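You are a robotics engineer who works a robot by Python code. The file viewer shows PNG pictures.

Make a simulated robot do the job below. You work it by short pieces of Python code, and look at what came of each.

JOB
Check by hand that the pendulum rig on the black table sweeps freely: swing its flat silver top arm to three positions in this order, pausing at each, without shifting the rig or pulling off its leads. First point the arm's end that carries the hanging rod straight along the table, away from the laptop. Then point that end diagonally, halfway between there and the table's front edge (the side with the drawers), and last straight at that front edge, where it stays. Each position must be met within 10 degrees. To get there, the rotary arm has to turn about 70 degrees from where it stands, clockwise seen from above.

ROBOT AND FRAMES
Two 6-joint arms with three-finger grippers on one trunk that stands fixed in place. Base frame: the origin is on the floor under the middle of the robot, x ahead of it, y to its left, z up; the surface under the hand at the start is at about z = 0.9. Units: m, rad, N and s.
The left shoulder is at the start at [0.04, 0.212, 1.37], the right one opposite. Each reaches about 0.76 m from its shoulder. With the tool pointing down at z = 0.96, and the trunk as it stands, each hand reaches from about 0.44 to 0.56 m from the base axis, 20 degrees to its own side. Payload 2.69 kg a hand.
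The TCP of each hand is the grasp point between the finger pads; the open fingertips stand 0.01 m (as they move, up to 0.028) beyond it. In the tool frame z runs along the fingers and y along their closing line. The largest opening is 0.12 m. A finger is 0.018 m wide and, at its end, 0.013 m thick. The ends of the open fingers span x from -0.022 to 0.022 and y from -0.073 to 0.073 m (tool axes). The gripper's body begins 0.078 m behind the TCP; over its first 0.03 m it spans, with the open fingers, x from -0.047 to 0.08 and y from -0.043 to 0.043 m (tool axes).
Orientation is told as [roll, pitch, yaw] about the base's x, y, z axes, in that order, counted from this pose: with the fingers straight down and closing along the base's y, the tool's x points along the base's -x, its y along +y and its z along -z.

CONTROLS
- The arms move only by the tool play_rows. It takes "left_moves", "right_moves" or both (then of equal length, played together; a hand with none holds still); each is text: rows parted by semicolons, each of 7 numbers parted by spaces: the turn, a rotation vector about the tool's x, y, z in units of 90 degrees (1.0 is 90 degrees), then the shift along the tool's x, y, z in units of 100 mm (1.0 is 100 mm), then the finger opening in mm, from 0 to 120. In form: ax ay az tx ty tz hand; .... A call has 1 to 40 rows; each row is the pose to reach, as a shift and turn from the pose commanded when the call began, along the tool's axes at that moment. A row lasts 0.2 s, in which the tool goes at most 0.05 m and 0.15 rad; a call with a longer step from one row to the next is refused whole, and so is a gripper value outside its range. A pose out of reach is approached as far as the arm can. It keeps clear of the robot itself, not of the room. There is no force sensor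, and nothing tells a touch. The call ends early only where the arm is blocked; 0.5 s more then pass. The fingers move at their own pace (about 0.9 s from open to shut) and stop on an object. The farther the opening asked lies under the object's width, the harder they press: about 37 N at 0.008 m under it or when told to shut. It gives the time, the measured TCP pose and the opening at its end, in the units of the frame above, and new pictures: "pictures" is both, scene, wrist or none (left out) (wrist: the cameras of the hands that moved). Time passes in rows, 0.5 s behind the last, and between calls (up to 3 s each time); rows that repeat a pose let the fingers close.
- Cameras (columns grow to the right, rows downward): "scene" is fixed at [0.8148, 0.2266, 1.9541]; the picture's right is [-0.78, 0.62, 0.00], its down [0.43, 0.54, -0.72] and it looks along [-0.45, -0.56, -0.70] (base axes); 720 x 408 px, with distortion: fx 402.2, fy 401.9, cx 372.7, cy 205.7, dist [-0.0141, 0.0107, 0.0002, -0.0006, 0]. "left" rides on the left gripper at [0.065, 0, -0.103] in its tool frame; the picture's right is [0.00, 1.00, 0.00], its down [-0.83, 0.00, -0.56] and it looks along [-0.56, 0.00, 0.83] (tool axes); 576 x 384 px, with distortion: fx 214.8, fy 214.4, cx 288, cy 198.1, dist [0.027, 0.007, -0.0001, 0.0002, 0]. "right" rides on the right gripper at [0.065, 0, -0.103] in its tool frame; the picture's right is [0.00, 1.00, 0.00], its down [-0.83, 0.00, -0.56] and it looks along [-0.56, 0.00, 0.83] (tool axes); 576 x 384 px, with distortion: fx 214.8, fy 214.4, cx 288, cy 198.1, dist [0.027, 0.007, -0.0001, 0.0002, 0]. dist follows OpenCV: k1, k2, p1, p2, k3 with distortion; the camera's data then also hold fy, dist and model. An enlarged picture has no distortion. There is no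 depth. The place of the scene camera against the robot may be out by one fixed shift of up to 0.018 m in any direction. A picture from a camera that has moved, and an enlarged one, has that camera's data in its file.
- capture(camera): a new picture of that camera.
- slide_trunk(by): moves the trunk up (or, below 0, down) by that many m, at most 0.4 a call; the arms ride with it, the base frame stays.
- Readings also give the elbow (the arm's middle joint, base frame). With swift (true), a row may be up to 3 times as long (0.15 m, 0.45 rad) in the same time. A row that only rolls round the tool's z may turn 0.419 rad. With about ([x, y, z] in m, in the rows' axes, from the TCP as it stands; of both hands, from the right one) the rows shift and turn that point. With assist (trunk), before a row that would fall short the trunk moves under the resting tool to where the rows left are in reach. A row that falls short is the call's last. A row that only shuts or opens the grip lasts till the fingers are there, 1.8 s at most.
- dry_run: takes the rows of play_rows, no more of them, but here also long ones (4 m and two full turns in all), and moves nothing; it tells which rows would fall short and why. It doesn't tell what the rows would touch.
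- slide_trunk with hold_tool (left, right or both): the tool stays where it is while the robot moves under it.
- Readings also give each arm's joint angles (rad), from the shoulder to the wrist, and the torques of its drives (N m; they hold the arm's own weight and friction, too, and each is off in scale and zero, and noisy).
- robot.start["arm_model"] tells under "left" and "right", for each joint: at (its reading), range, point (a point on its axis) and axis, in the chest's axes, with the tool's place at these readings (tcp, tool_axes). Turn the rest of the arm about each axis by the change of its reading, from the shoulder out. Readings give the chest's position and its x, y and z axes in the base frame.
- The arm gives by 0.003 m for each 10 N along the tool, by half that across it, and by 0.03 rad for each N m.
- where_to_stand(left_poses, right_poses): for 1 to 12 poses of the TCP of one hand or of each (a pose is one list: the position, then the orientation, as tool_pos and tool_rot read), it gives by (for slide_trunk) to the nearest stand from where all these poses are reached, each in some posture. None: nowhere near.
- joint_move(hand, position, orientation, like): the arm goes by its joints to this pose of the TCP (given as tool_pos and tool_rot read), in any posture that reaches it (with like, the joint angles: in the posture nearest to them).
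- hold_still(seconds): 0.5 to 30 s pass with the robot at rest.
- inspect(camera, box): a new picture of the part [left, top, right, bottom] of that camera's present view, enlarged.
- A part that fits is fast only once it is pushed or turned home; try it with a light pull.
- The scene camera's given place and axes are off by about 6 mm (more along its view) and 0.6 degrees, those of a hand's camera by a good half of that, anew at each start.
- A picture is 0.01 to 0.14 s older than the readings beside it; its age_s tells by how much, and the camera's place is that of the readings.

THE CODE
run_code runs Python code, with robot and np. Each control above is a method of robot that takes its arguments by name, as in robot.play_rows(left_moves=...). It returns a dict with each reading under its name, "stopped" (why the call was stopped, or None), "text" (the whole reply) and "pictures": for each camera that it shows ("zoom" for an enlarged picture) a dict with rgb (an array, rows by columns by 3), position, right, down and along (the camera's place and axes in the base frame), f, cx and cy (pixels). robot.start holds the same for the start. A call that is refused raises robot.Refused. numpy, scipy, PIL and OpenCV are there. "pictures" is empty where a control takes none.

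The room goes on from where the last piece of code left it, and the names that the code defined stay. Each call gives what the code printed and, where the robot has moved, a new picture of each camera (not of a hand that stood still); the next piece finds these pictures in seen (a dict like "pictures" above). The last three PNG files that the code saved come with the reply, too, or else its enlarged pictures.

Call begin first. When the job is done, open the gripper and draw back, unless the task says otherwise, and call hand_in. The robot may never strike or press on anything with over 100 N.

Request:
begin()

```text
The code runs in /workdir/runs/start0.
time_s: 0.0
left_tool_pos: [0.536, 0.0842, 1.2948]
left_tool_rot: [-0.001, 0.003, 0.001]
left_finger_gap: 0.1203
left_joint angles: [1.836, -0.239, 0.0, 0.04, 0.066, -1.871, 0.253]
left_joint torques: [11.68, 1.57, -1.4, 5.58, -0.35, -0.02, -0.15]
left_elbow: [0.3044, 0.1396, 1.4727]
right_tool_pos: [0.3229, -0.4358, 1.4544]
right_tool_rot: [0.0, -0.002, -0.001]
right_finger_gap: 0.1197
right_joint angles: [-0.136, 2.56, 0.0, 1.194, 2.557, -1.749, -0.206]
right_joint torques: [6.16, 8.47, -1.05, -4.26, -0.05, -0.15, 0.09]
right_elbow: [0.0998, -0.3721, 1.6077]
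trunk travel left (down, up): [-0.497, 0.0]
chest position: [0.0001, 0.0, 1.3699]
chest axes: [[1.0, 0.0, -0.0002], [0.0, 1.0, 0.0002], [0.0002, -0.0002, 1.0]]
at 0 s; pictures: scene, right, left
```

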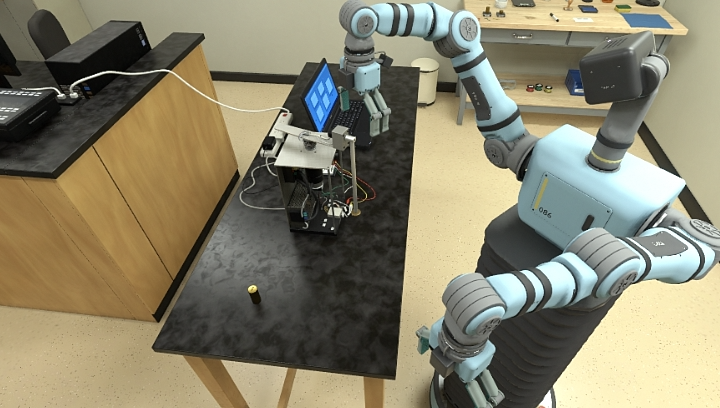

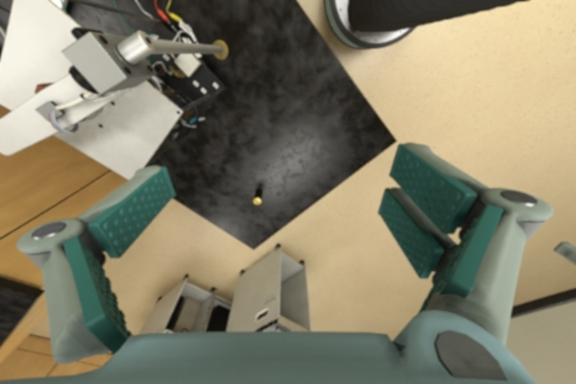

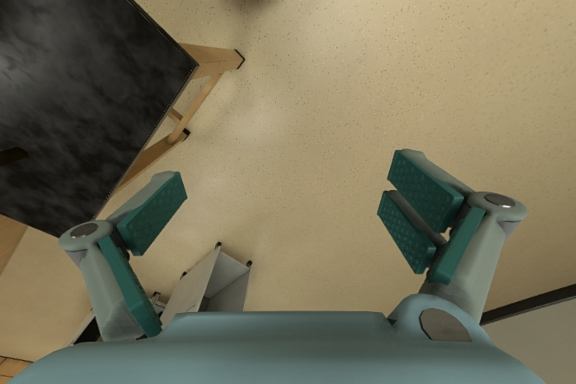

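```python
print(robot.start.keys())
for k,v in robot.start['pictures'].items():
    print(k,{a:b for a,b in v.items() if a!='rgb'})
print(robot.start['arm_model'])
r=robot.inspect(camera='scene',box=[240,90,400,250])
r=robot.inspect(camera='right',box=[0,0,260,200])
r=robot.inspect(camera='scene',box=[120,30,480,408])
```

```text
dict_keys(['stopped', 'text', 'time_s', 'left_tool_pos', 'left_tool_rot', 'left_finger_gap', 'left_joint angles', 'left_joint torques', 'left_elbow', 'right_tool_pos', 'right_tool_rot', 'right_finger_gap', 'right_joint angles', 'right_joint torques', 'right_elbow', 'trunk travel left (down, up)', 'chest position', 'chest axes', 'pictures', 'arm_model'])
scene {'position': array([0.8148, 0.2266, 1.9541]), 'right': array([-0.7814,  0.624 ,  0.    ]), 'down': array([ 0.4346,  0.5442, -0.7176]), 'along': array([-0.4478, -0.5607, -0.6965]), 'f': 402.2, 'cx': 372.7, 'cy': 205.7, 'fy': 401.9, 'dist': array([-0.0141,  0.0107,  0.0002, -0.0006,  0.    ]), 'model': 'radial', 'age_s': 0.042}
right {'position': array([ 0.2576, -0.4358,  1.5567]), 'right': array([-0.0041,  1.    ,  0.0019]), 'down': array([0.8301, 0.0023, 0.5576]), 'along': array([ 0.5575,  0.0039, -0.8301]), 'f': 214.8, 'cx': 288.0, 'cy': 198.1, 'fy': 214.4, 'dist': array([ 0.027 ,  0.007 , -0.0001,  0.0002,  0.    ]), 'model': 'radial', 'age_s': 0.032}
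left {'position': array([0.4723, 0.0853, 1.3973]), 'right': array([3.e-03, 1.e+00, 9.e-04]), 'down': array([ 0.8329, -0.003 ,  0.5535]), 'along': array([ 0.5535, -0.0009, -0.8329]), 'f': 214.8, 'cx': 288.0, 'cy': 198.1, 'fy': 214.4, 'dist': array([ 0.027 ,  0.007 , -0.0001,  0.0002,  0.    ]), 'model': 'radial', 'age_s': 0.027}
{'left': {'at': [1.83661, -0.23998, 0.0, 0.03997, 0.0658, -1.87152, 0.2529], 'range': [[-1.15192, 2.96706], [-0.40143, 2.56563], [0.0, 0.0], [0.03491, 2.51327], [-2.86234, 2.86234], [-2.00713, 2.00713], [-3.00197, 3.00197]], 'point': [[0.0397, 0.1476, 0.0001], [0.0397, 0.2123, 0.0001], [0.1222, 0.1914, 0.0225], [0.3072, 0.1427, 0.1017], [0.3863, 0.1242, 0.0977], [0.5367, 0.0857, 0.1454], [0.5365, 0.0857, 0.0904]], 'axis': [[0.0, -1.0, 0.0002], [-0.2628, 0.0002, 0.9649], [0.0, 0.0, 0.0], [-0.2293, -0.9714, -0.0623], [-0.926, 0.2374, -0.2937], [-0.2485, -0.9686, 0.0006], [0.0028, -0.0001, 1.0]], 'slides': [False, False, False, False, False, False, False], 'tcp': [0.5361, 0.0857, -0.075], 'tool_axes': [[-1.0, -0.0017, 0.0028], [-0.0017, 1.0, 0.0001], [-0.0028, 0.0001, -1.0]]}, 'right': {'at': [-0.13526, 2.56005, 0.0, 1.19363, 2.55778, -1.74969, -0.20665], 'range': [[-1.15192, 2.96706], [-0.40143, 2.56563], [0.0, 0.0], [0.03491, 2.51327], [-2.86234, 2.86234], [-2.00713, 2.00713], [-3.00197, 3.00197]], 'point': [[0.0397, -0.1471, 0.0001], [0.0397, -0.2118, 0.0001], [0.0496, -0.2601, 0.073], [0.1002, -0.3728, 0.2391], [0.1666, -0.4024, 0.2756], [0.3229, -0.4353, 0.3048], [0.3231, -0.4352, 0.2498]], 'axis': [[0.0, -1.0, 0.0002], [-0.9909, 0.0, 0.1347], [0.0, 0.0, 0.0], [0.074, 0.8357, 0.5442], [0.9627, -0.2023, 0.1798], [-0.2052, -0.9787, -0.0023], [0.0023, 0.0019, -1.0]], 'slides': [False, False, False, False, False, False, False], 'tcp': [0.3235, -0.4349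, 0.0844], 'tool_axes': [[-1.0, 0.0, -0.0023], [0.0, 1.0, 0.0019], [0.0023, 0.0019, -1.0]]}}
at 0 s; pictures: 002_zoom.png, 003_zoom.png, 004_zoom.png
```

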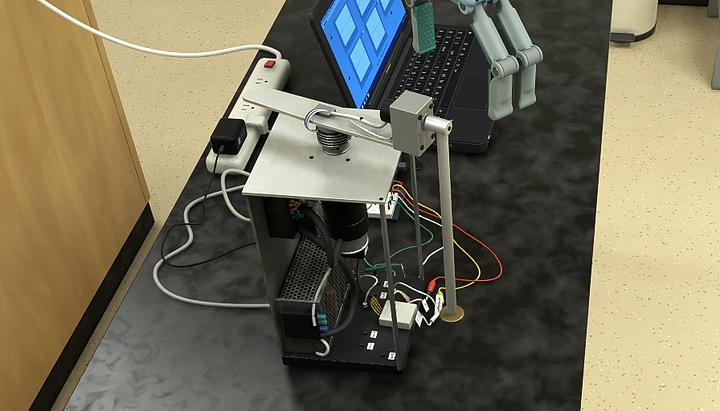

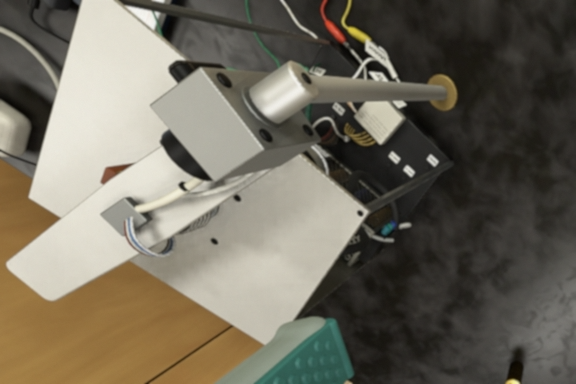

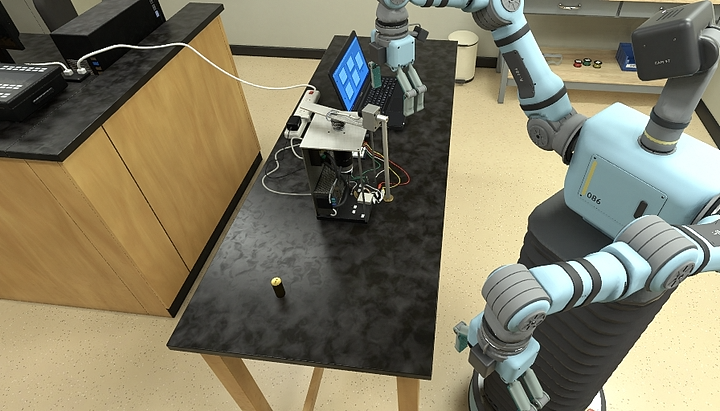

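```python
import cv2
from PIL import Image
from scipy.spatial.transform import Rotation as R
np.set_printoptions(precision=4,suppress=True)
def ray(c,uv):
    fy=c.get('fy',c['f'])
    K=np.array([[c['f'],0,c['cx']],[0,fy,c['cy']],[0,0,1]])
    d=c.get('dist',None)
    if d is None: d=np.zeros(5)
    p=cv2.undistortPoints(np.array([[uv]],float),K,np.array(d,float))[0,0]
    v=p[0]*np.array(c['right'])+p[1]*np.array(c['down'])+np.array(c['along'])
    return np.array(c['position']),v/np.linalg.norm(v)
def onz(c,uv,z):
    o,v=ray(c,uv); return o+v*(z-o[2])/v[2]
def tri(*obs):
    A=np.zeros((3,3));b=np.zeros(3);rs=[]
    for c,uv in obs:
        o,v=ray(c,uv);M=np.eye(3)-np.outer(v,v);A+=M;b+=M@o;rs.append((o,M))
    p=np.linalg.solve(A,b)
    return p,[round(float(np.linalg.norm(M@(p-o))),4) for o,M in rs]
def proj(c,P):
    P=np.atleast_2d(P)-np.array(c['position'])
    X=np.stack([P@np.array(c['right']),P@np.array(c['down']),P@np.array(c['along'])],1)
    fy=c.get('fy',c['f'])
    K=np.array([[c['f'],0,c['cx']],[0,fy,c['cy']],[0,0,1]])
    d=c.get('dist',None)
    if d is None: d=np.zeros(5)
    return cv2.projectPoints(X.astype(float),np.zeros(3),np.zeros(3),K,np.array(d,float))[0][:,0]
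S0=robot.start['pictures']['scene'];R0=robot.start['pictures']['right'];L0=robot.start['pictures']['left']
print('near robot corner',tri((S0,(395,378)),(R0,(394,141)),(L0,(196,65))))
print('near far corner',tri((S0,(153,349)),(R0,(253,248))))
print('battery',tri((S0,(252,289)),(R0,(257,201))))
print('rod weight',tri((S0,(355,213)),(R0,(221,49))))
print('shaft end',tri((S0,(353.3,139)),(R0,(143,40))))
for uv in [(395,378),(153,349),(419,67),(307,62)]:
    print(uv,onz(S0,uv,0.9),onz(S0,uv,0.8))
z1=robot.inspect(camera='scene',box=[265,110,375,172])['pictures']['zoom']
z2=robot.inspect(camera='right',box=[0,10,180,160])['pictures']['zoom']
z3=robot.inspect(camera='left',box=[0,20,288,250])['pictures']['zoom']
print({a:b for a,b in z1.items() if a!='rgb'})
```

```text
near robot corner (array([ 0.4904, -0.0934,  0.8806]), [0.0077, 0.0015, 0.0065])
near far corner (array([ 0.9719, -0.5805,  0.8814]), [0.0091, 0.0091])
battery (array([ 0.6717, -0.5341,  0.9507]), [0.0063, 0.0063])
rod weight (array([ 0.2513, -0.5822,  0.9649]), [0.0031, 0.0031])
shaft end (array([ 0.2473, -0.5819,  1.2733]), [0.0046, 0.0046])
(395, 378) [ 0.4953 -0.0799  0.9   ] [ 0.4649 -0.109   0.8   ]
(153, 349) [ 0.9648 -0.5563  0.9   ] [ 0.9791 -0.6305  0.8   ]
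(419, 67) [-0.8034 -1.3648  0.9   ] [-0.9569 -1.5158  0.8   ]
(307, 62) [-0.3263 -1.831   0.9   ] [-0.4346 -2.0262  0.8   ]
{'position': array([0.8148, 0.2266, 1.9541]), 'right': array([-0.7814,  0.624 ,  0.    ]), 'down': array([ 0.4346,  0.5442, -0.7176]), 'along': array([-0.4478, -0.5607, -0.6965]), 'f': 2629.3, 'cx': 704.6, 'cy': 629.4, 'age_s': 0.042}
at 0 s; pictures: 005_zoom.png, 006_zoom.png, 007_zoom.png
```

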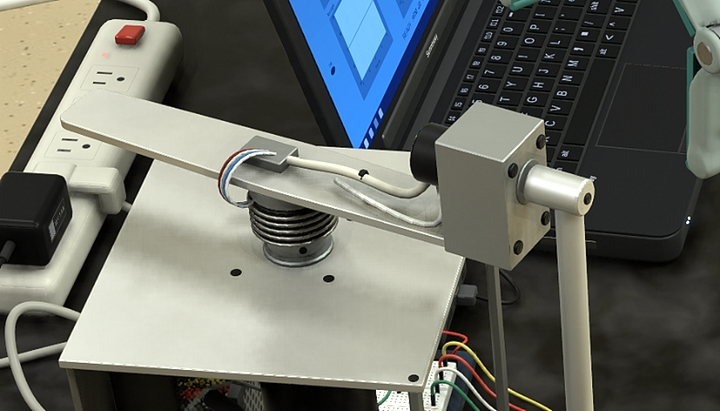

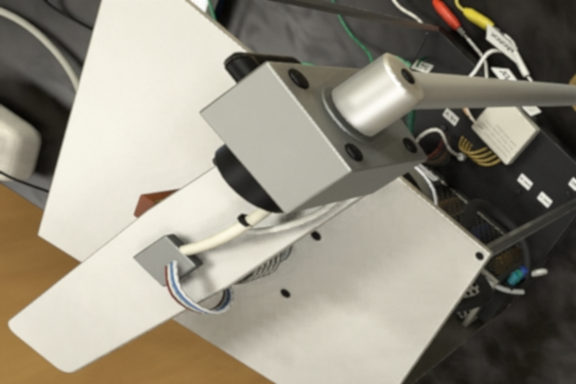

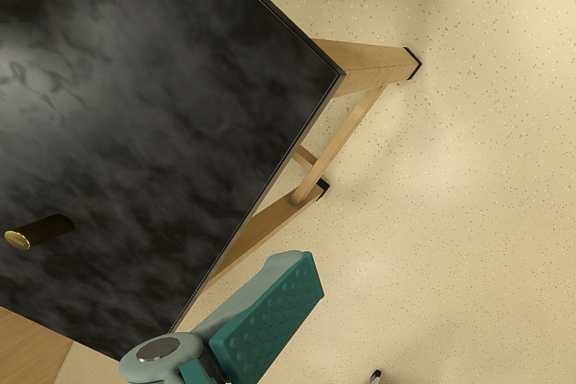

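```python
pts={
'blk top outer near':((502,162),(335,176)),
'blk top inner near':((435,143),(280,211)),
'blk top inner far':((476,101),(201,113)),
'blk top outer far':((544,120),(267,62)),
'blk bottom outer near':((508,270),(424,157)),
'shaft screw':((588,198),(408,76)),
'plate screw':((413,378),(479,256)),
'hole1':((236,272),(285,293)),
'hole2':((329,278),(316,236)),
'tail near':((62,122),(68,371)),
'tail far':((84,96),(10,324)),
'hub top':((268,150),(165,257)),
}
for k,(a,b) in pts.items():
    print(k,tri((z1,a),(z2,b)))
```

```text
blk top outer near (array([ 0.2792, -0.5991,  1.2984]), [0.0092, 0.0092])
blk top inner near (array([ 0.2932, -0.628 ,  1.2989]), [0.0078, 0.0078])
blk top inner far (array([ 0.2598, -0.6428,  1.299 ]), [0.0069, 0.0069])
blk top outer far (array([ 0.2436, -0.6133,  1.2961]), [0.0064, 0.0064])
blk bottom outer near (array([ 0.2783, -0.5974,  1.2369]), [0.0058, 0.0058])
shaft screw (array([ 0.2469, -0.5758,  1.2739]), [0.0052, 0.0052])
plate screw (array([ 0.3324, -0.6004,  1.1998]), [0.0063, 0.0063])
hole1 (array([ 0.3536, -0.7201,  1.2038]), [0.0082, 0.0082])
hole2 (array([ 0.3211, -0.6891,  1.2021]), [0.0077, 0.0077])
tail near (array([ 0.3836, -0.8166,  1.2544]), [0.0098, 0.0098])
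tail far (array([ 0.3597, -0.8398,  1.2473]), [0.0092, 0.0092])
hub top (array([ 0.322 , -0.7291,  1.2554]), [0.0077, 0.0077])
at 0 s; pictures: none, as the robot has not moved
```

```python
D=np.diag([-1.,1,-1])
def Rm(rpy): return R.from_euler('xyz',rpy).as_matrix()@D
def rpy_of(M): return R.from_matrix(M@D).as_euler('xyz')
state=dict(robot.start)
def upd(r):
    for k,v in r.items():
        if k not in('pictures','text'): state[k]=v
    return r
def cur(h): return np.array(state[h+'_tool_pos'],float),Rm(state[h+'_tool_rot'])
def rows_for(h,poses,grips):
    p0,M0=cur(h);out=[]
    for (p,M),g in zip(poses,grips):
        rv=R.from_matrix(M0.T@M).as_rotvec()/(np.pi/2);t=M0.T@(np.array(p)-p0)*10
        out.append(' '.join('%.5f'%x for x in list(rv)+list(t))+' %.1f'%g)
    return '; '.join(out)
def line(pa,Ma,pb,Mb,ds=0.025,da=0.1,nmin=1):
    rv=R.from_matrix(Ma.T@Mb).as_rotvec()
    n=max(nmin,int(np.ceil(np.linalg.norm(pb-pa)/ds)),int(np.ceil(np.linalg.norm(rv)/da)))
    return [(pa+(pb-pa)*i/n,Ma@R.from_rotvec(rv*i/n).as_matrix()) for i in range(1,n+1)]
def show(r,h='right'):
    print('stopped',r['stopped'],'t',r['time_s'],'pos',r[h+'_tool_pos'],'rot',np.degrees(r[h+'_tool_rot']).round(1),'gap',r[h+'_finger_gap'])
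    print('  q',r[h+'_joint angles'],'tau',r[h+'_joint torques'],'elbow',r[h+'_elbow'])
def goto(h,p,rpy_deg,g,ds=0.025,da=0.1,dry=False,pictures=None):
    p0,M0=cur(h);ps=line(p0,M0,np.array(p,float),Rm(np.radians(rpy_deg)),ds,da)
    s=rows_for(h,ps,[g]*len(ps))
    if dry:
        r=robot.dry_run(**{h+'_moves':s});print(r['text']);return r
    kw={h+'_moves':s}
    if pictures: kw['pictures']=pictures
    r=upd(robot.play_rows(**kw));show(r,h);return r
goto('right',[0.27,-0.61,1.45],[0,0,-65],120,dry=True)
piv=np.array([0.32,-0.73]);rad=0.125
poses=[]
for a in (115,90,45,135):
    for z in (1.28,1.40):
        poses.append([piv[0]+rad*np.cos(np.radians(a)),piv[1]+rad*np.sin(np.radians(a)),z,0,0,np.radians(a-180)])
print(robot.where_to_stand(right_poses=poses)['text'])
```

```text
right hand would fall short: row 11, 12 (row 11: joint 5 at its end (1 is at the shoulder); short by 0.013 m and 0.07 rad; no clear posture reaches the last pose from here; it does with the tool turned by [-0.175, -0.489, 0.0] rad about the base axes; with assist the robot looks for a place from which the rows are in reach)
by: None
at 0 s; pictures: scene
```

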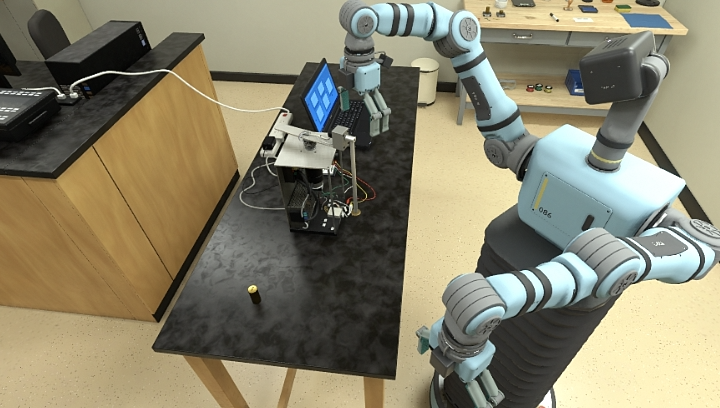

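```python
from scipy.optimize import least_squares
AM=robot.start['arm_model']['right']
CH=np.array([0,0,1.37])
def fk(q,allp=False):
    T=np.eye(4);pts=[]
    for i in range(7):
        a=np.array(AM['axis'][i]);p=np.array(AM['point'][i])
        pts.append(T[:3,:3]@p+T[:3,3]+CH)
        if np.linalg.norm(a)<0.5: continue
        Ri=R.from_rotvec(a/np.linalg.norm(a)*(q[i]-AM['at'][i])).as_matrix()
        Ti=np.eye(4);Ti[:3,:3]=Ri;Ti[:3,3]=p-Ri@p
        T=T@Ti
    P=T[:3,:3]@np.array(AM['tcp'])+T[:3,3]+CH;M=T[:3,:3]@np.array(AM['tool_axes']).T
    return (P,M,pts) if allp else (P,M)
idx=[0,1,3,4,5,6];lo=np.array([AM['range'][i][0] for i in idx]);hi=np.array([AM['range'][i][1] for i in idx])
def ik(p,M,q0):
    def f(x):
        q=np.zeros(7);q[idx]=x;P,N=fk(q)
        return np.r_[P-p,0.3*R.from_matrix(M@N.T).as_rotvec()]
    s=least_squares(f,np.clip(np.array(q0)[idx],lo+1e-3,hi-1e-3),bounds=(lo,hi))
    q=np.zeros(7);q[idx]=s.x;return q,np.linalg.norm(s.fun)
def tool(a,tr,tt,flip=False):
    # a: arm direction; tr: wrist leans radially outward; tt: wrist leans to the CCW side
    M=R.from_euler('z',a,degrees=True).as_matrix()@R.from_euler('x',-tt,degrees=True).as_matrix()@R.from_euler('y',tr,degrees=True).as_matrix()
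    if flip: M=M@R.from_euler('z',180,degrees=True).as_matrix()
    return M@D
q0=state['right_joint angles']
for tr in (15,30,45):
  for a,tt in ((115,0),(90,0),(135,0),(70,0),(70,10),(45,10),(45,15),(45,20),(45,30)):
    for z in (1.28,1.36):
        p=np.r_[piv+rad*np.array([np.cos(np.radians(a)),np.sin(np.radians(a))]),z]
        q,e=ik(p,tool(a,tr,tt),q0)
        print(tr,a,tt,z,q.round(2),round(e,4),fk(q,True)[2][3].round(2))
```

```text
15 115 0 1.28 [ 0.53  1.57  0.    1.4   1.25 -1.96 -2.3 ] 0.0184 [ 0.06 -0.5   1.38]
15 115 0 1.36 [ 0.29  1.94  0.    1.32  1.65 -1.77 -2.31] 0.0 [ 0.04 -0.49  1.48]
15 90 0 1.28 [-0.19  2.04  0.    1.33  1.81 -1.45 -1.76] 0.0 [ 0.09 -0.47  1.5 ]
15 90 0 1.36 [-0.22  2.23  0.    1.11  2.01 -1.55 -1.94] 0.0 [ 0.11 -0.44  1.54]
15 135 0 1.28 [ 0.66  1.57  0.    1.15  1.2  -1.98 -2.9 ] 0.039 [ 0.06 -0.5   1.39]
15 135 0 1.36 [ 0.67  1.73  0.    1.25  1.37 -2.01 -2.83] 0.0007 [ 0.03 -0.5   1.42]
15 70 0 1.28 [-0.65  2.29  0.    0.91  2.23 -1.39 -1.66] 0.0 [ 0.18 -0.43  1.51]
15 70 0 1.36 [-0.72  2.4   0.    0.53  2.35 -1.64 -1.88] 0.0 [ 0.2  -0.41  1.51]
15 70 10 1.28 [-0.38  2.16  0.    1.21  1.96 -1.26 -1.43] 0.0 [ 0.13 -0.46  1.51]
15 70 10 1.36 [-0.39  2.3   0.    0.98  2.13 -1.42 -1.61] 0.0 [ 0.14 -0.43  1.54]
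15 45 10 1.28 [-1.14  2.4   0.    0.21  2.58 -1.52 -1.5 ] 0.005 [ 0.25 -0.41  1.44]
15 45 10 1.36 [-0.96  2.44  0.    0.21  2.47 -1.62 -1.52] 0.0237 [ 0.24 -0.4   1.48]
15 45 15 1.28 [-0.87  2.37  0.    0.64  2.35 -1.28 -1.29] 0.0 [ 0.22 -0.42  1.48]
15 45 15 1.36 [-0.96  2.44  0.    0.21  2.47 -1.57 -1.5 ] 0.0088 [ 0.24 -0.4   1.48]
15 45 20 1.28 [-0.72  2.33  0.    0.9   2.16 -1.15 -1.1 ] 0.0 [ 0.19 -0.43  1.5 ]
15 45 20 1.36 [-0.76  2.42  0.    0.55  2.31 -1.39 -1.33] 0.0 [ 0.21 -0.41  1.51]
15 45 30 1.28 [-0.52  2.24  0.    1.23  1.78 -1.02 -0.75] 0.0 [ 0.15 -0.44  1.51]
15 45 30 1.36 [-0.47  2.34  0.    1.04  1.96 -1.16 -0.97] 0.0 [ 0.16 -0.42  1.54]
30 115 0 1.28 [ 0.49  1.57  0.    1.61  1.11 -1.9  -2.14] 0.0496 [ 0.06 -0.5   1.38]
30 115 0 1.36 [ 0.69  1.65  0.    1.62  1.16 -2.01 -2.22] 0.0112 [ 0.05 -0.5   1.41]
30 90 0 1.28 [-0.11  2.    0.    1.61  1.47 -1.48 -1.48] 0.0 [ 0.08 -0.48  1.49]
30 90 0 1.36 [-0.1   2.2   0.    1.44  1.69 -1.5  -1.65] 0.0 [ 0.08 -0.45  1.54]
30 135 0 1.28 [ 0.69  1.57  0.    1.23  1.14 -1.87 -2.86] 0.0836 [ 0.06 -0.5   1.39]
30 135 0 1.36 [ 0.87  1.64  0.    1.35  1.16 -2.01 -2.83] 0.0389 [ 0.04 -0.5   1.4 ]
30 70 0 1.28 [-0.62  2.35  0.    1.15  1.95 -1.33 -1.39] 0.0 [ 0.18 -0.42  1.52]
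30 70 0 1.36 [-0.58  2.44  0.    0.93  2.04 -1.5  -1.58] 0.0 [ 0.19 -0.4   1.54]
30 70 10 1.28 [-0.44  2.24  0.    1.38  1.72 -1.25 -1.15] 0.0 [ 0.14 -0.44  1.52]
30 70 10 1.36 [-0.38  2.36  0.    1.2   1.87 -1.37 -1.35] 0.0 [ 0.14 -0.42  1.55]
30 45 10 1.28 [-1.15  2.49  0.    0.34  2.34 -1.49 -1.34] 0.0086 [ 0.26 -0.39  1.44]
30 45 10 1.36 [-1.05  2.52  0.    0.21  2.29 -1.64 -1.45] 0.0239 [ 0.26 -0.38  1.46]
30 45 15 1.28 [-1.04  2.48  0.    0.53  2.25 -1.38 -1.19] 0.0 [ 0.25 -0.39  1.46]
30 45 15 1.36 [-1.05  2.52  0.    0.21  2.28 -1.59 -1.41] 0.0105 [ 0.26 -0.38  1.46]
30 45 20 1.28 [-0.9   2.45  0.    0.81  2.08 -1.25 -0.98] 0.0 [ 0.23 -0.4   1.49]
30 45 20 1.36 [-0.93  2.51  0.    0.44  2.19 -1.47 -1.25] 0.0 [ 0.25 -0.38  1.49]
30 45 30 1.28 [-0.73  2.4   0.    1.13  1.78 -1.13 -0.63] 0.0 [ 0.2  -0.41  1.51]
30 45 30 1.36 [-0.65  2.46  0.    0.96  1.89 -1.27 -0.85] 0.0 [ 0.2  -0.4   1.53]
45 115 0 1.28 [ 0.36  1.57  0.    1.86  0.9  -1.87 -1.9 ] 0.0737 [ 0.07 -0.5   1.38]
45 115 0 1.36 [ 0.68  1.6   0.    1.82  0.96 -2.01 -2.13] 0.0401 [ 0.06 -0.5   1.39]
45 90 0 1.28 [-0.16  2.    0.    1.82  1.2  -1.55 -1.23] 0.0 [ 0.09 -0.48  1.49]
45 90 0 1.36 [-0.08  2.18  0.    1.7   1.39 -1.54 -1.39] 0.0 [ 0.08 -0.45  1.54]
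45 135 0 1.28 [ 0.67  1.57  0.    1.35  1.07 -1.76 -2.74] 0.1283 [ 0.06 -0.5   1.39]
45 135 0 1.36 [ 1.01  1.57  0.    1.46  1.   -2.   -2.83] 0.081 [ 0.05 -0.5   1.39]
45 70 0 1.28 [-0.68  2.42  0.    1.3   1.73 -1.34 -1.14] 0.0 [ 0.2  -0.41  1.52]
45 70 0 1.36 [-0.58  2.48  0.    1.16  1.8  -1.47 -1.34] 0.0 [ 0.19 -0.39  1.55]
45 70 10 1.28 [-0.56  2.35  0.    1.48  1.55 -1.3  -0.9 ] 0.0 [ 0.17 -0.42  1.53]
45 70 10 1.36 [-0.45  2.42  0.    1.35  1.66 -1.4  -1.11] 0.0 [ 0.16 -0.4   1.56]
45 45 10 1.28 [-1.15  2.55  0.    0.51  2.11 -1.5  -1.15] 0.0194 [ 0.27 -0.38  1.44]
45 45 10 1.36 [-1.12  2.57  0.    0.26  2.1  -1.64 -1.37] 0.0279 [ 0.27 -0.37  1.45]
45 45 15 1.28 [-1.15  2.55  0.    0.53  2.08 -1.46 -1.07] 0.0092 [ 0.27 -0.37  1.44]
45 45 15 1.36 [-1.09  2.57  0.    0.32  2.07 -1.59 -1.28] 0.0186 [ 0.27 -0.37  1.46]
45 45 20 1.28 [-1.14  2.56  0.    0.57  2.05 -1.41 -0.97] 0.0 [ 0.27 -0.37  1.45]
45 45 20 1.36 [-1.02  2.57  0.    0.46  2.02 -1.52 -1.14] 0.0109 [ 0.26 -0.37  1.47]
45 45 30 1.28 [-0.97  2.53  0.    0.92  1.82 -1.29 -0.6 ] 0.0 [ 0.25 -0.38  1.48]
45 45 30 1.36 [-0.88  2.56  0.    0.76  1.86 -1.41 -0.82] 0.0 [ 0.25 -0.37  1.5 ]
at 0 s; pictures: none, as the robot has not moved
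```

```python
for tr in (-20,-10,0,8):
  for a,tt in ((135,0),(135,10),(135,-10),(115,0),(90,0),(70,0),(70,10),(45,15),(45,20),(45,25)):
    s=''
    for z in (1.28,1.36):
        p=np.r_[piv+rad*np.array([np.cos(np.radians(a)),np.sin(np.radians(a))]),z]
        q,e=ik(p,tool(a,tr,tt),q0)
        s+=f' | {z} {q[idx].round(2)} {e:.4f}'
    print(tr,a,tt,s)
```

```text
-20 135 0  | 1.28 [-0.29  1.95  0.83  2.05 -1.89 -3.  ] 0.0391 | 1.36 [-0.23  2.07  0.77  2.09 -2.01 -3.  ] 0.0565
-20 135 10  | 1.28 [-0.08  1.84  0.84  2.01 -1.95 -3.  ] 0.0498 | 1.36 [-0.13  2.01  0.77  2.14 -2.01 -3.  ] 0.0667
-20 135 -10  | 1.28 [-0.48  2.04  0.79  2.07 -1.85 -3.  ] 0.0273 | 1.36 [-0.35  2.13  0.76  2.04 -2.   -3.  ] 0.0461
-20 115 0  | 1.28 [-0.95  2.11  0.22  2.66 -2.01 -3.  ] 0.0146 | 1.36 [-0.54  2.15  0.47  2.41 -2.01 -2.84] 0.0396
-20 90 0  | 1.28 [-0.99  2.14  0.21  2.86 -1.93 -2.49] 0.0197 | 1.36 [-0.72  2.19  0.29  2.69 -2.01 -2.41] 0.0394
-20 70 0  | 1.28 [-0.87  2.14  0.38  2.86 -1.74 -2.08] 0.0303 | 1.36 [-0.8   2.22  0.21  2.85 -1.93 -2.06] 0.0473
-20 70 10  | 1.28 [-0.78  2.1   0.44  2.86 -1.62 -2.14] 0.0083 | 1.36 [-0.74  2.18  0.24  2.86 -1.83 -2.11] 0.0240
-20 45 15  | 1.28 [-0.78  2.12  0.5   2.86 -1.33 -1.72] 0.0054 | 1.36 [-0.74  2.21  0.3   2.86 -1.54 -1.7 ] 0.0190
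-20 45 20  | 1.28 [-0.59  2.07  0.71  2.68 -1.17 -1.66] 0.0000 | 1.36 [-0.73  2.2   0.31  2.86 -1.48 -1.73] 0.0049
-20 45 25  | 1.28 [-0.36  1.98  0.93  2.41 -1.04 -1.54] 0.0000 | 1.36 [-0.46  2.14  0.64  2.63 -1.26 -1.64] 0.0000
-10 135 0  | 1.28 [-0.15  1.91  0.87  1.94 -1.82 -3.  ] 0.0136 | 1.36 [-0.11  2.05  0.81  2.01 -1.93 -3.  ] 0.0324
-10 135 10  | 1.28 [ 0.08  1.8   0.86  1.87 -1.9  -3.  ] 0.0243 | 1.36 [ 0.02  1.98  0.8   2.04 -1.96 -3.  ] 0.0415
-10 135 -10  | 1.28 [-0.35  2.01  0.84  1.97 -1.77 -3.  ] 0.0017 | 1.36 [-0.24  2.12  0.82  1.97 -1.91 -3.  ] 0.0221
-10 115 0  | 1.28 [-0.46  2.04  0.71  2.28 -1.75 -2.74] 0.0000 | 1.36 [-0.64  2.19  0.29  2.43 -2.01 -2.94] 0.0076
-10 90 0  | 1.28 [-0.76  2.16  0.49  2.61 -1.73 -2.39] 0.0000 | 1.36 [-0.78  2.25  0.21  2.63 -1.97 -2.45] 0.0165
-10 70 0  | 1.28 [-1.02  2.22  0.21  2.86 -1.77 -2.1 ] 0.0126 | 1.36 [-0.82  2.28  0.21  2.73 -1.88 -2.06] 0.0326
-10 70 10  | 1.28 [-0.59  2.11  0.69  2.58 -1.45 -1.98] 0.0000 | 1.36 [-0.78  2.24  0.21  2.77 -1.79 -2.1 ] 0.0078
-10 45 15  | 1.28 [-0.81  2.2   0.52  2.73 -1.3  -1.61] 0.0000 | 1.36 [-0.84  2.28  0.21  2.79 -1.57 -1.66] 0.0140
-10 45 20  | 1.28 [-0.56  2.12  0.83  2.46 -1.11 -1.47] 0.0000 | 1.36 [-0.73  2.27  0.36  2.71 -1.45 -1.64] 0.0000
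-10 45 25  | 1.28 [-0.38  2.05  1.03  2.21 -1.01 -1.32] 0.0000 | 1.36 [-0.43  2.2   0.76  2.43 -1.21 -1.47] 0.0000
0 135 0  | 1.28 [ 0.3   1.73  1.06  1.55 -1.91 -2.9 ] 0.0000 | 1.36 [ 0.01  2.02  0.87  1.91 -1.86 -3.  ] 0.0080
0 135 10  | 1.28 [ 0.39  1.69  0.92  1.6  -1.93 -2.99] 0.0000 | 1.36 [ 0.15  1.95  0.84  1.93 -1.89 -3.  ] 0.0168
0 135 -10  | 1.28 [ 0.16  1.79  1.17  1.54 -1.87 -2.81] 0.0000 | 1.36 [-0.09  2.08  0.91  1.86 -1.83 -2.98] 0.0000
0 115 0  | 1.28 [ 0.01  1.87  1.11  1.84 -1.72 -2.45] 0.0000 | 1.36 [-0.18  2.12  0.83  2.11 -1.78 -2.64] 0.0000
0 90 0  | 1.28 [-0.41  2.1   0.94  2.23 -1.52 -2.1 ] 0.0000 | 1.36 [-0.54  2.26  0.56  2.4  -1.76 -2.3 ] 0.0000
0 70 0  | 1.28 [-0.87  2.26  0.46  2.62 -1.6  -1.99] 0.0000 | 1.36 [-0.85  2.33  0.21  2.62 -1.83 -2.05] 0.0174
0 70 10  | 1.28 [-0.44  2.12  0.95  2.28 -1.33 -1.74] 0.0000 | 1.36 [-0.54  2.27  0.6   2.47 -1.57 -1.91] 0.0000
0 45 15  | 1.28 [-0.79  2.26  0.62  2.54 -1.26 -1.46] 0.0000 | 1.36 [-0.88  2.35  0.21  2.66 -1.57 -1.6 ] 0.0107
0 45 20  | 1.28 [-0.6   2.2   0.89  2.31 -1.1  -1.3 ] 0.0000 | 1.36 [-0.69  2.32  0.51  2.5  -1.38 -1.49] 0.0000
0 45 25  | 1.28 [-0.45  2.13  1.08  2.08 -1.01 -1.14] 0.0000 | 1.36 [-0.47  2.27  0.83  2.28 -1.2  -1.31] 0.0000
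8 135 0  | 1.28 [ 0.59  1.59  1.12  1.27 -2.01 -2.9 ] 0.0187 | 1.36 [ 0.28  1.93  1.05  1.7  -1.86 -2.9 ] 0.0000
8 135 10  | 1.28 [ 0.69  1.57  0.96  1.31 -2.01 -2.99] 0.0207 | 1.36 [ 0.33  1.9   0.92  1.79 -1.86 -2.97] 0.0000
8 135 -10  | 1.28 [ 0.48  1.61  1.27  1.23 -2.01 -2.8 ] 0.0144 | 1.36 [ 0.22  1.96  1.17  1.63 -1.85 -2.84] 0.0000
8 115 0  | 1.28 [ 0.54  1.57  1.32  1.31 -2.   -2.34] 0.0026 | 1.36 [ 0.08  2.04  1.12  1.87 -1.74 -2.44] 0.0000
8 90 0  | 1.28 [-0.27  2.07  1.16  2.   -1.46 -1.91] 0.0000 | 1.36 [-0.33  2.24  0.91  2.18 -1.61 -2.09] 0.0000
8 70 0  | 1.28 [-0.71  2.27  0.75  2.38 -1.45 -1.8 ] 0.0000 | 1.36 [-0.88  2.38  0.21  2.53 -1.79 -2.04] 0.0051
8 70 10  | 1.28 [-0.39  2.14  1.1   2.1  -1.28 -1.57] 0.0000 | 1.36 [-0.43  2.28  0.83  2.27 -1.47 -1.75] 0.0000
8 45 15  | 1.28 [-0.82  2.32  0.65  2.43 -1.26 -1.36] 0.0000 | 1.36 [-0.92  2.4   0.21  2.56 -1.57 -1.55] 0.0093
8 45 20  | 1.28 [-0.65  2.27  0.9   2.22 -1.12 -1.18] 0.0000 | 1.36 [-0.71  2.37  0.55  2.39 -1.37 -1.39] 0.0000
8 45 25  | 1.28 [-0.53  2.21  1.09  2.01 -1.03 -1.02] 0.0000 | 1.36 [-0.52  2.33  0.85  2.19 -1.22 -1.21] 0.0000
at 0 s; pictures: none, as the robot has not moved
```

```python
r=goto('right',[0.28,-0.57,1.40],[0,0,-65],120,dry=True)
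r=goto('left',[0.42,0.17,1.15],[0,0,-95],120,dry=True)
r=goto('left',[0.42,0.15,1.15],[-20,0,-95],120,dry=True)
r=goto('left',[0.42,0.15,1.15],[0,-20,-95],120,dry=True)
```

```text
every row is in reach
left hand would fall short: row 1, 2, 3, 4, 5, 6, 7, 8, 9, 10, 11, 12, 13, 14, 15, 16, 17 (row 1: joint 3 at its end (1 is at the shoulder); short by 0.011 m and 0.087 rad; no clear posture reaches the last pose from here; with assist the robot looks for a place from which the rows are in reach)
left hand would fall short: row 1, 2, 3, 4, 5, 6, 7, 8, 9, 10, 11, 12, 13, 14, 15, 16, 17 (row 1: joint 3 at its end (1 is at the shoulder); short by 0.008 m and 0.052 rad; no clear posture reaches the last pose from here; with assist the robot looks for a place from which the rows are in reach)
left hand would fall short: row 1, 2, 3, 4, 5, 6, 7, 8, 9, 10, 11, 12, 13, 14, 15, 16, 17 (row 1: joint 3 at its end (1 is at the shoulder); short by 0.011 m and 0.087 rad; no clear posture reaches the last pose from here; it does with the tool turned by [-0.401, -0.314, 0.122] rad about the base axes; with assist the robot looks for a place from which the rows are in reach)
at 0 s; pictures: scene
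```

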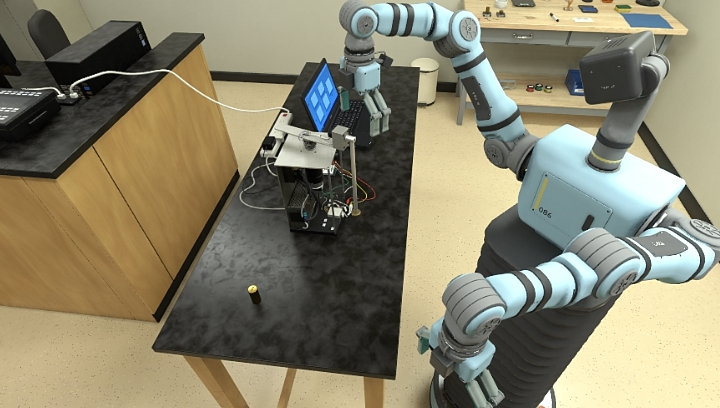

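```python
r=goto('right',[0.28,-0.57,1.40],[0,0,-65],120)
V1=robot.capture(camera='right')['pictures']['right']
print({a:b for a,b in V1.items() if a!='rgb'})
```

```text
stopped None t 3.0 pos [0.281, -0.5688, 1.3973] rot [  0.1  -0.2 -65.1] gap 0.1197
  q [-0.12, 2.232, 0.0, 0.97, 2.199, -1.817, 0.658] tau [4.65, 12.92, -0.85, -3.23, -0.11, -0.04, 0.05] elbow [0.0889, -0.4434, 1.545]
{'position': array([ 0.2524, -0.5101,  1.5011]), 'right': array([0.905 , 0.4254, 0.0004]), 'down': array([ 0.3535, -0.7525,  0.5557]), 'along': array([ 0.2367, -0.5027, -0.8314]), 'f': 214.8, 'cx': 288.0, 'cy': 198.1, 'fy': 214.4, 'dist': array([ 0.027 ,  0.007 , -0.0001,  0.0002,  0.    ]), 'model': 'radial', 'age_s': 0.038}
at 3 s; pictures: scene, right
```

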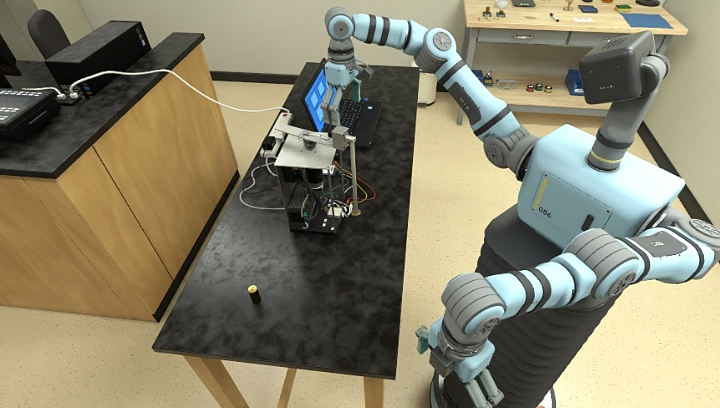

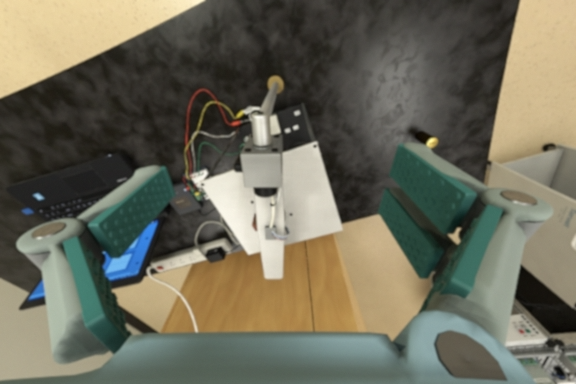

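```python
z3=robot.inspect(camera='right',box=[150,100,390,290])['pictures']['zoom']
r=goto('right',[0.20,-0.60,1.41],[0,0,-40],120,dry=True)
r=goto('right',[0.17,-0.60,1.41],[0,-10,-40],120,dry=True)
r=goto('right',[0.37,-0.55,1.39],[0,0,-110],120,dry=True)
```

```text
right hand would fall short: row 5 (row 5: joint 5 at its end (1 is at the shoulder); short by 0.007 m and 0.035 rad; no clear posture reaches the last pose from here; with assist the robot looks for a place from which the rows are in reach)
right hand would fall short: row 4, 5 (row 4: joint 5 at its end (1 is at the shoulder); short by 0.017 m and 0.07 rad; no clear posture reaches the last pose from here; with assist the robot looks for a place from which the rows are in reach)
every row is in reach
at 3 s; pictures: scene, 019_zoom.png
```

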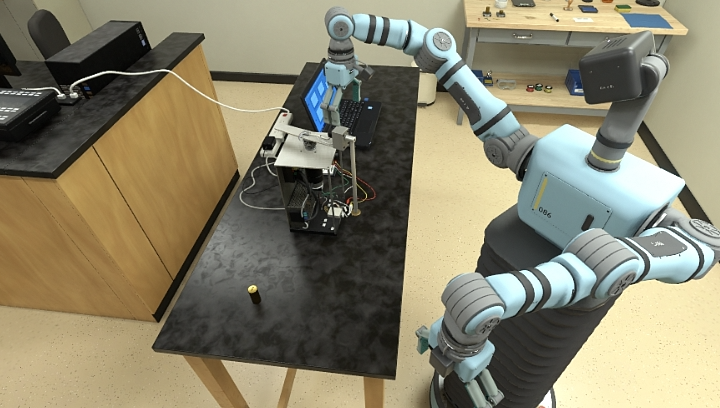

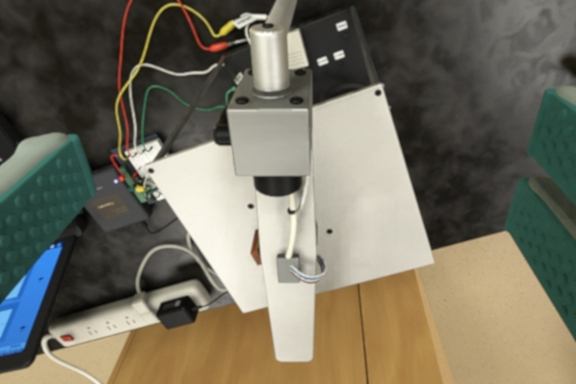

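```python
r=goto('right',[0.39,-0.58,1.39],[0,15,-115],120,dry=True)
r=goto('right',[0.38,-0.56,1.39],[0,0,-115],120,dry=True)
if 'every row' in r['text']:
    r=goto('right',[0.38,-0.56,1.39],[0,0,-115],120)
else:
    r=goto('right',[0.37,-0.55,1.39],[0,0,-110],120)
V2=robot.capture(camera='right')['pictures']['right']
c=proj(V2,[0.31,-0.70,1.24])[0];print(c)
z4=robot.inspect(camera='right',box=[int(c[0]-120),int(c[1]-90),int(c[0]+120),int(c[1]+70)])['pictures']['zoom']
```

```text
right hand would fall short: row 5, 6, 7, 8, 9, 10 (row 5: joint 5 at its end (1 is at the shoulder); short by 0.011 m and 0.087 rad; no clear posture reaches the last pose from here; it does with the tool turned by [-0.209, -0.454, -0.14] rad about the base axes; with assist the robot looks for a place from which the rows are in reach)
right hand would fall short: row 8, 9 (row 8: the arm is stretched; short by 0.004 m and 0.035 rad; no clear posture reaches the last pose from here; it does with the tool turned by [-0.105, -0.244, 0.0] rad about the base axes; with assist the robot looks for a place from which the rows are in reach)
stopped None t 5.3 pos [0.371, -0.5512, 1.3935] rot [  -0.3    0.1 -110. ] gap 0.1197
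  q [-0.717, 2.438, 0.0, 0.374, 2.609, -1.876, 1.239] tau [9.96, 8.25, -0.9, -4.06, -0.15, -0.04, 0.1] elbow [0.2062, -0.3998, 1.5207]
[285.3037 226.8792]
at 5 s; pictures: scene, right, 028_zoom.png
```

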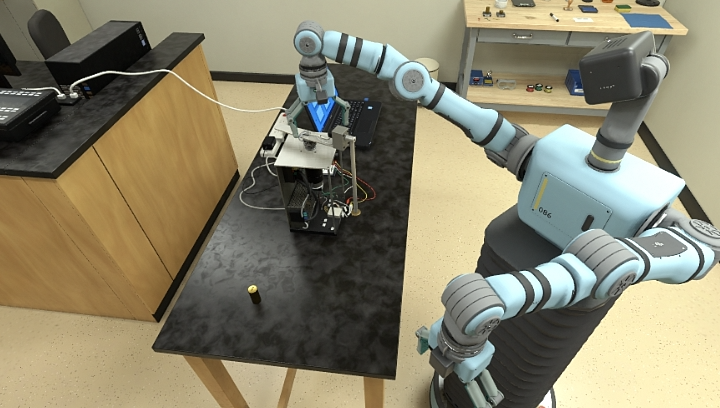

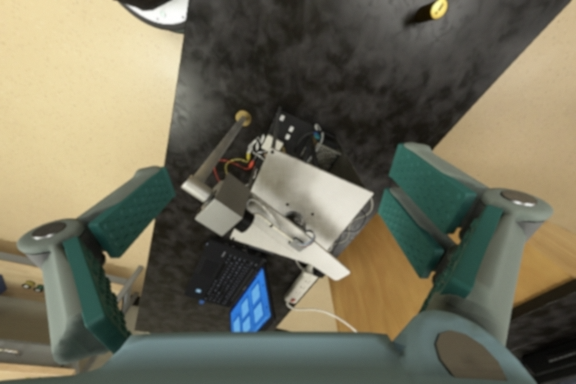

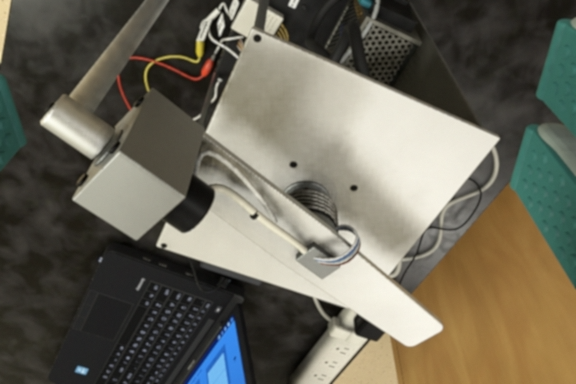

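```python
pts={
'blk top outer near':((335,176),(310,109),(120,151)),
'blk top inner near':((280,211),(308,176),(183,198)),
'blk top inner far':((201,113),(236,175),(136,241)),
'blk top outer far':((267,62),(227,108),(73,199)),
'blk bottom outer near':((424,157),(312,70),(154,89)),
'shaft screw':((408,76),(268,26),(52,106)),
'plate screw':((479,256),(378,93),(257,38)),
'plate screw far':(None,(151,171),(164,245)),
'hole1':((285,293),(329,231),(354,188)),
'hole2':((316,236),None,(293,164)),
'tail near':((68,372),(313,361),(444,326)),
'tail far':((8,324),(275,361),(408,348)),
'hub top':((165,257),(288,269),(320,262)),
'plate back near':(None,(434,263),(499,138)),
'plate back far':((38,234),(244,312),None),
}
P={}
for k,uv in pts.items():
    p,e=tri(*[(c,u) for c,u in zip((z2,z3,z4),uv) if u is not None]);P[k]=p
    print(k,p,e)
bc=np.mean([P[k] for k in P if k.startswith('blk top')],0);tc=(P['tail near']+P['tail far'])/2
print('block',bc,'tail',tc,'dir',np.degrees(np.arctan2(*(bc-tc)[1::-1])), 'rad',np.linalg.norm((bc-P['hub top'])[:2]))
print('rod weight',tri((R0,(221,49)),(V1,(276,84)),(V2,(243,118))))
print('table corner',tri((R0,(394,141)),(L0,(196,65))))
for z in (0.88,0.9):
    a=onz(V1,(0,99),z);b=onz(V1,(207,0),z);print(a,b,np.degrees(np.arctan2(*(b-a)[1::-1])))
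    a=onz(V2,(138,325),z);b=onz(V2,(189,0),z);print(a,b,np.degrees(np.arctan2(*(b-a)[1::-1])))
```

```text
blk top outer near [ 0.2806 -0.5818  1.3232] [0.0088, 0.0041, 0.0059]
blk top inner near [ 0.2932 -0.6139  1.3189] [0.006, 0.0021, 0.0042]
blk top inner far [ 0.2614 -0.6282  1.3191] [0.0047, 0.0023, 0.0029]
blk top outer far [ 0.247  -0.5971  1.3192] [0.0055, 0.0026, 0.0036]
blk bottom outer near [ 0.28   -0.5828  1.2619] [0.0062, 0.0026, 0.0043]
shaft screw [ 0.2505 -0.5618  1.2982] [0.0056, 0.0022, 0.0044]
plate screw [ 0.3311 -0.5895  1.2211] [0.006, 0.0024, 0.0046]
plate screw far [ 0.2048 -0.7159  1.2139] [0.001, 0.001]
hole1 [ 0.3531 -0.7128  1.2161] [0.0055, 0.0024, 0.0034]
hole2 [ 0.3215 -0.6781  1.2211] [0.0047, 0.0047]
tail near [ 0.3853 -0.8171  1.2614] [0.0043, 0.0015, 0.003]
tail far [ 0.3562 -0.8306  1.2621] [0.0034, 0.0013, 0.0021]
hub top [ 0.3231 -0.7237  1.2646] [0.0048, 0.0023, 0.0026]
plate back near [ 0.454  -0.7064  1.2098] [0.0008, 0.0008]
plate back far [ 0.3089 -0.7709  1.2738] [0.0028, 0.0028]
block [ 0.2706 -0.6053  1.3201] tail [ 0.3707 -0.8239  1.2618] dir 114.6153760504173 rad 0.12957158287877418
rod weight (array([ 0.2541, -0.5689,  1.0045]), [0.0054, 0.0025, 0.0043])
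table corner (array([ 0.4902, -0.0978,  0.8856]), [0.0013, 0.0013])
[-0.3568 -0.9221  0.88  ] [ 0.0604 -0.5028  0.88  ] 45.145769865547074
[-0.8068 -1.3853  0.88  ] [ 0.2228 -0.336   0.88  ] 45.542654820276184
[-0.3372 -0.9088  0.9   ] [ 0.0666 -0.503   0.9   ] 45.14576986554708
[-0.7679 -1.3563  0.9   ] [ 0.2283 -0.3411  0.9   ] 45.542654820276184
at 5 s; pictures: none, as the robot has not moved
```

```python
def corr(c,x):
    A=np.array([c['right'],c['down'],c['along']]).T
    d=dict(c);d['position']=np.array(c['position'])+A@x[:3]
    B=A@R.from_rotvec(x[3:6]).as_matrix()
    d['right'],d['down'],d['along']=B.T
    return d
obs={k:[(c,u) for c,u in zip((z2,z3,z4),uv) if u is not None] for k,uv in pts.items() if k not in('plate back far',)}
obs['rod weight']=[(R0,(221,49)),(V1,(276,84)),(V2,(243,118))]
obs['battery']=[(R0,(257,201)),(V1,(432,142)),(V2,(438,9))]
def BA(obs):
    keys=list(obs);X0=np.array([tri(*obs[k])[0] for k in keys])
    def f(v):
        x=v[:6];X=v[6:].reshape(-1,3);res=[x[:3]/0.004,x[3:]/0.006]
        for k,p in zip(keys,X):
            for c,u in obs[k]:
                res.append((proj(corr(c,x),p)[0]-u)/c['f']*215/0.7)
        return np.concatenate(res)
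    s=least_squares(f,np.r_[np.zeros(6),X0.ravel()],loss='soft_l1')
    print('cam',s.x[:6],'rms',np.sqrt(np.mean(s.fun[6:]**2)))
    return s.x[:6],dict(zip(keys,s.x[6:].reshape(-1,3)))
cx,P=BA(obs)
for k in P: print(k,P[k],tri(*[(corr(c,cx),u) for c,u in obs[k]])[1])
```

```text
cam [ 0.0047  0.0063  0.0029  0.0028 -0.0053  0.0096] rms 0.8683001889219563
blk top outer near [ 0.2853 -0.5835  1.3227] [0.003, 0.0018, 0.0017]
blk top inner near [ 0.2976 -0.6148  1.3217] [0.0004, 0.0001, 0.0004]
blk top inner far [ 0.2662 -0.6287  1.3213] [0.0006, 0.0001, 0.0007]
blk top outer far [ 0.2518 -0.5986  1.3203] [0.0002, 0.0003, 0.0003]
blk bottom outer near [ 0.2845 -0.5846  1.2633] [0.0005, 0.0006, 0.0003]
shaft screw [ 0.2554 -0.5637  1.2986] [0.0004, 0.0003, 0.0002]
plate screw [ 0.3353 -0.5914  1.2233] [0.0003, 0.0003, 0.0001]
plate screw far [ 0.2113 -0.7133  1.2233] [0.0003, 0.0003]
hole1 [ 0.3552 -0.711   1.2223] [0.0004, 0.0005, 0.0002]
hole2 [ 0.3242 -0.6776  1.2242] [0.0, 0.0]
tail near [ 0.3845 -0.8101  1.2694] [0.0007, 0.0006, 0.0005]
tail far [ 0.3567 -0.8213  1.2707] [0.001, 0.0008, 0.0003]
hub top [ 0.3255 -0.7215  1.2699] [0.0008, 0.0008, 0.0006]
plate back near [ 0.4518 -0.7053  1.2214] [0.0, 0.0]
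rod weight [ 0.258  -0.5707  1.0014] [0.0008, 0.0008, 0.0007]
battery [ 0.6664 -0.5336  0.9699] [0.0013, 0.0016, 0.0004]
at 5 s; pictures: none, as the robot has not moved
```

```python
h3=onz(corr(z3,cx),(251,206),1.223);print('hole3',h3)
H=np.array([P['hole1'][:2],P['hole2'][:2],h3[:2]])
s=least_squares(lambda v:np.linalg.norm(H-v[:2],axis=1)-v[2],[0.32,-0.71,0.03]);print('circle',s.x)
for p,o in (([0.40,0.18,1.12],[0,0,-100]),([0.40,0.15,1.15],[-25,0,-100]),([0.38,0.10,1.15],[0,0,-100]),([0.42,0.1,1.10],[0,-20,-90]),([0.40,0.25,1.05],[0,0,-100])):
    print(p,o,robot.where_to_stand(left_poses=[p+list(np.radians(o))])['text'])
```

```text
hole3 [ 0.2888 -0.7129  1.223 ]
circle [ 0.322  -0.7108  0.0332]
[0.4, 0.18, 1.12] [0, 0, -100] by: None
[0.4, 0.15, 1.15] [-25, 0, -100] by: None
[0.38, 0.1, 1.15] [0, 0, -100] by: None
[0.42, 0.1, 1.1] [0, -20, -90] by: None
[0.4, 0.25, 1.05] [0, 0, -100] by: None
at 5 s; pictures: scene
```

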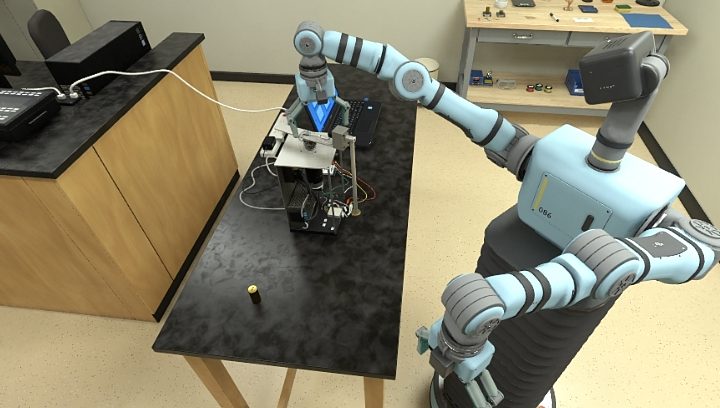

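```python
AL=robot.start['arm_model']['left']
def fkL(q):
    global AM
    keep=AM;AM=AL
    try: return fk(q,True)
    finally: AM=keep
rng=np.random.default_rng(0)
tgt=np.array([0.1,-0.5,0.8]);best=[]
for i in range(12000):
    q=np.zeros(7);q[idx]=[rng.uniform(0,2.0),rng.uniform(-0.3,0.5),rng.uniform(0.4,1.8),rng.uniform(-1.5,1.5),rng.uniform(-1.9,1.9),rng.uniform(-2.5,2.5)]
    p,M,pp=fkL(q)
    cam=p+M@np.array([0.065,0,-0.103]);al=M@np.array([-0.56,0,0.83])
    d=tgt-cam;d/=np.linalg.norm(d)
    ang=np.degrees(np.arccos(d@al))
    off=(0.58-(cam[0]-cam[1]))/1.414
    if ang<25 and p[2]>1.05 and p[0]>0.38 and off>0.2 and cam[0]>0.36 and M[2,2]<-0.3:
        best.append((np.degrees(np.arctan2(off,cam[2]-0.88)),ang,q,p,np.degrees(rpy_of(M)),cam))
best.sort(key=lambda b:-b[0])
for b in best[:12]: print(round(b[0]),round(b[1]),b[2].round(2),b[3].round(3),b[4].round(0),b[5].round(2))
```

```text
code14:15: RuntimeWarning: invalid value encountered in arccos
  ang=np.degrees(np.arccos(d@al))
51 15 [ 1.07  0.48  0.    0.46  1.01 -1.68 -2.5 ] [0.539 0.301 1.089] [  37.  -29. -131.] [0.56 0.41 1.13]
51 17 [ 0.4   0.23  0.    1.76  1.22 -1.9  -1.47] [0.387 0.105 1.087] [  25.  -46. -124.] [0.41 0.22 1.1 ]
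45 22 [ 0.93  0.25  0.    0.9   0.87 -1.87 -1.68] [0.518 0.185 1.087] [   7.  -39. -102.] [0.53 0.3  1.13]
45 23 [ 0.67  0.45  0.    1.25  1.11 -1.53 -2.3 ] [0.544 0.25  1.096] [  47.  -11. -136.] [0.55 0.36 1.15]
42 19 [ 0.62  0.21  0.    1.49  0.71 -1.87 -2.25] [0.489 0.184 1.062] [  29.   -9. -142.] [0.52 0.27 1.14]
40 24 [ 1.14  0.22  0.    0.52  0.68 -1.59 -2.07] [0.581 0.208 1.085] [  22.  -27. -115.] [0.59 0.32 1.14]
31 7 [ 0.61  0.45  0.    1.51 -1.42  1.78  0.06] [0.429 0.149 1.2  ] [ 68.  25. 170.] [0.49 0.24 1.26]
23 14 [ 1.33  0.48  0.    1.78 -1.49  1.88  1.27] [0.411 0.15  1.483] [  65.   15. -165.] [0.44 0.25 1.54]
at 5 s; pictures: none, as the robot has not moved
```

```python
b=best[2]
r=upd(robot.joint_move(hand='left',position=[float(x) for x in b[3]+[0,0,0.02]],orientation=[float(x) for x in np.radians(b[4])],like=[float(x) for x in b[2]]))
show(r,'left');show(r,'right');print(r['chest position'])
L1=robot.capture(camera='left')['pictures']['left']
c=proj(L1,[0.1,-0.5,0.8])[0];print(c)
zl=robot.inspect(camera='left',box=[int(c[0]-135),max(0,int(c[1]-100)),int(c[0]+135),max(0,int(c[1]-100))+180])['pictures']['zoom']
```

```text
stopped None t 7.4 pos [0.5184, 0.1848, 1.1068] rot [   7.8  -39.  -101.9] gap 0.1203
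  q [0.939, 0.253, 0.0, 0.953, 0.894, -1.916, -1.627] tau [11.39, 1.54, -1.52, 4.88, 0.31, 0.11, -0.1] elbow [0.2864, 0.2868, 1.2238]
stopped None t 7.4 pos [0.3706, -0.5512, 1.3935] rot [  -0.3    0.1 -110. ] gap 0.1197
  q [-0.71, 2.436, 0.0, 0.387, 2.606, -1.869, 1.243] tau [9.88, 9.23, -0.99, -4.03, -0.1, -0.03, 0.1] elbow [0.2077, -0.4005, 1.5248]
[0.0001, -0.0001, 1.3703]
[200.9739 187.0462]
at 7 s; pictures: scene, left, 038_zoom.png
```

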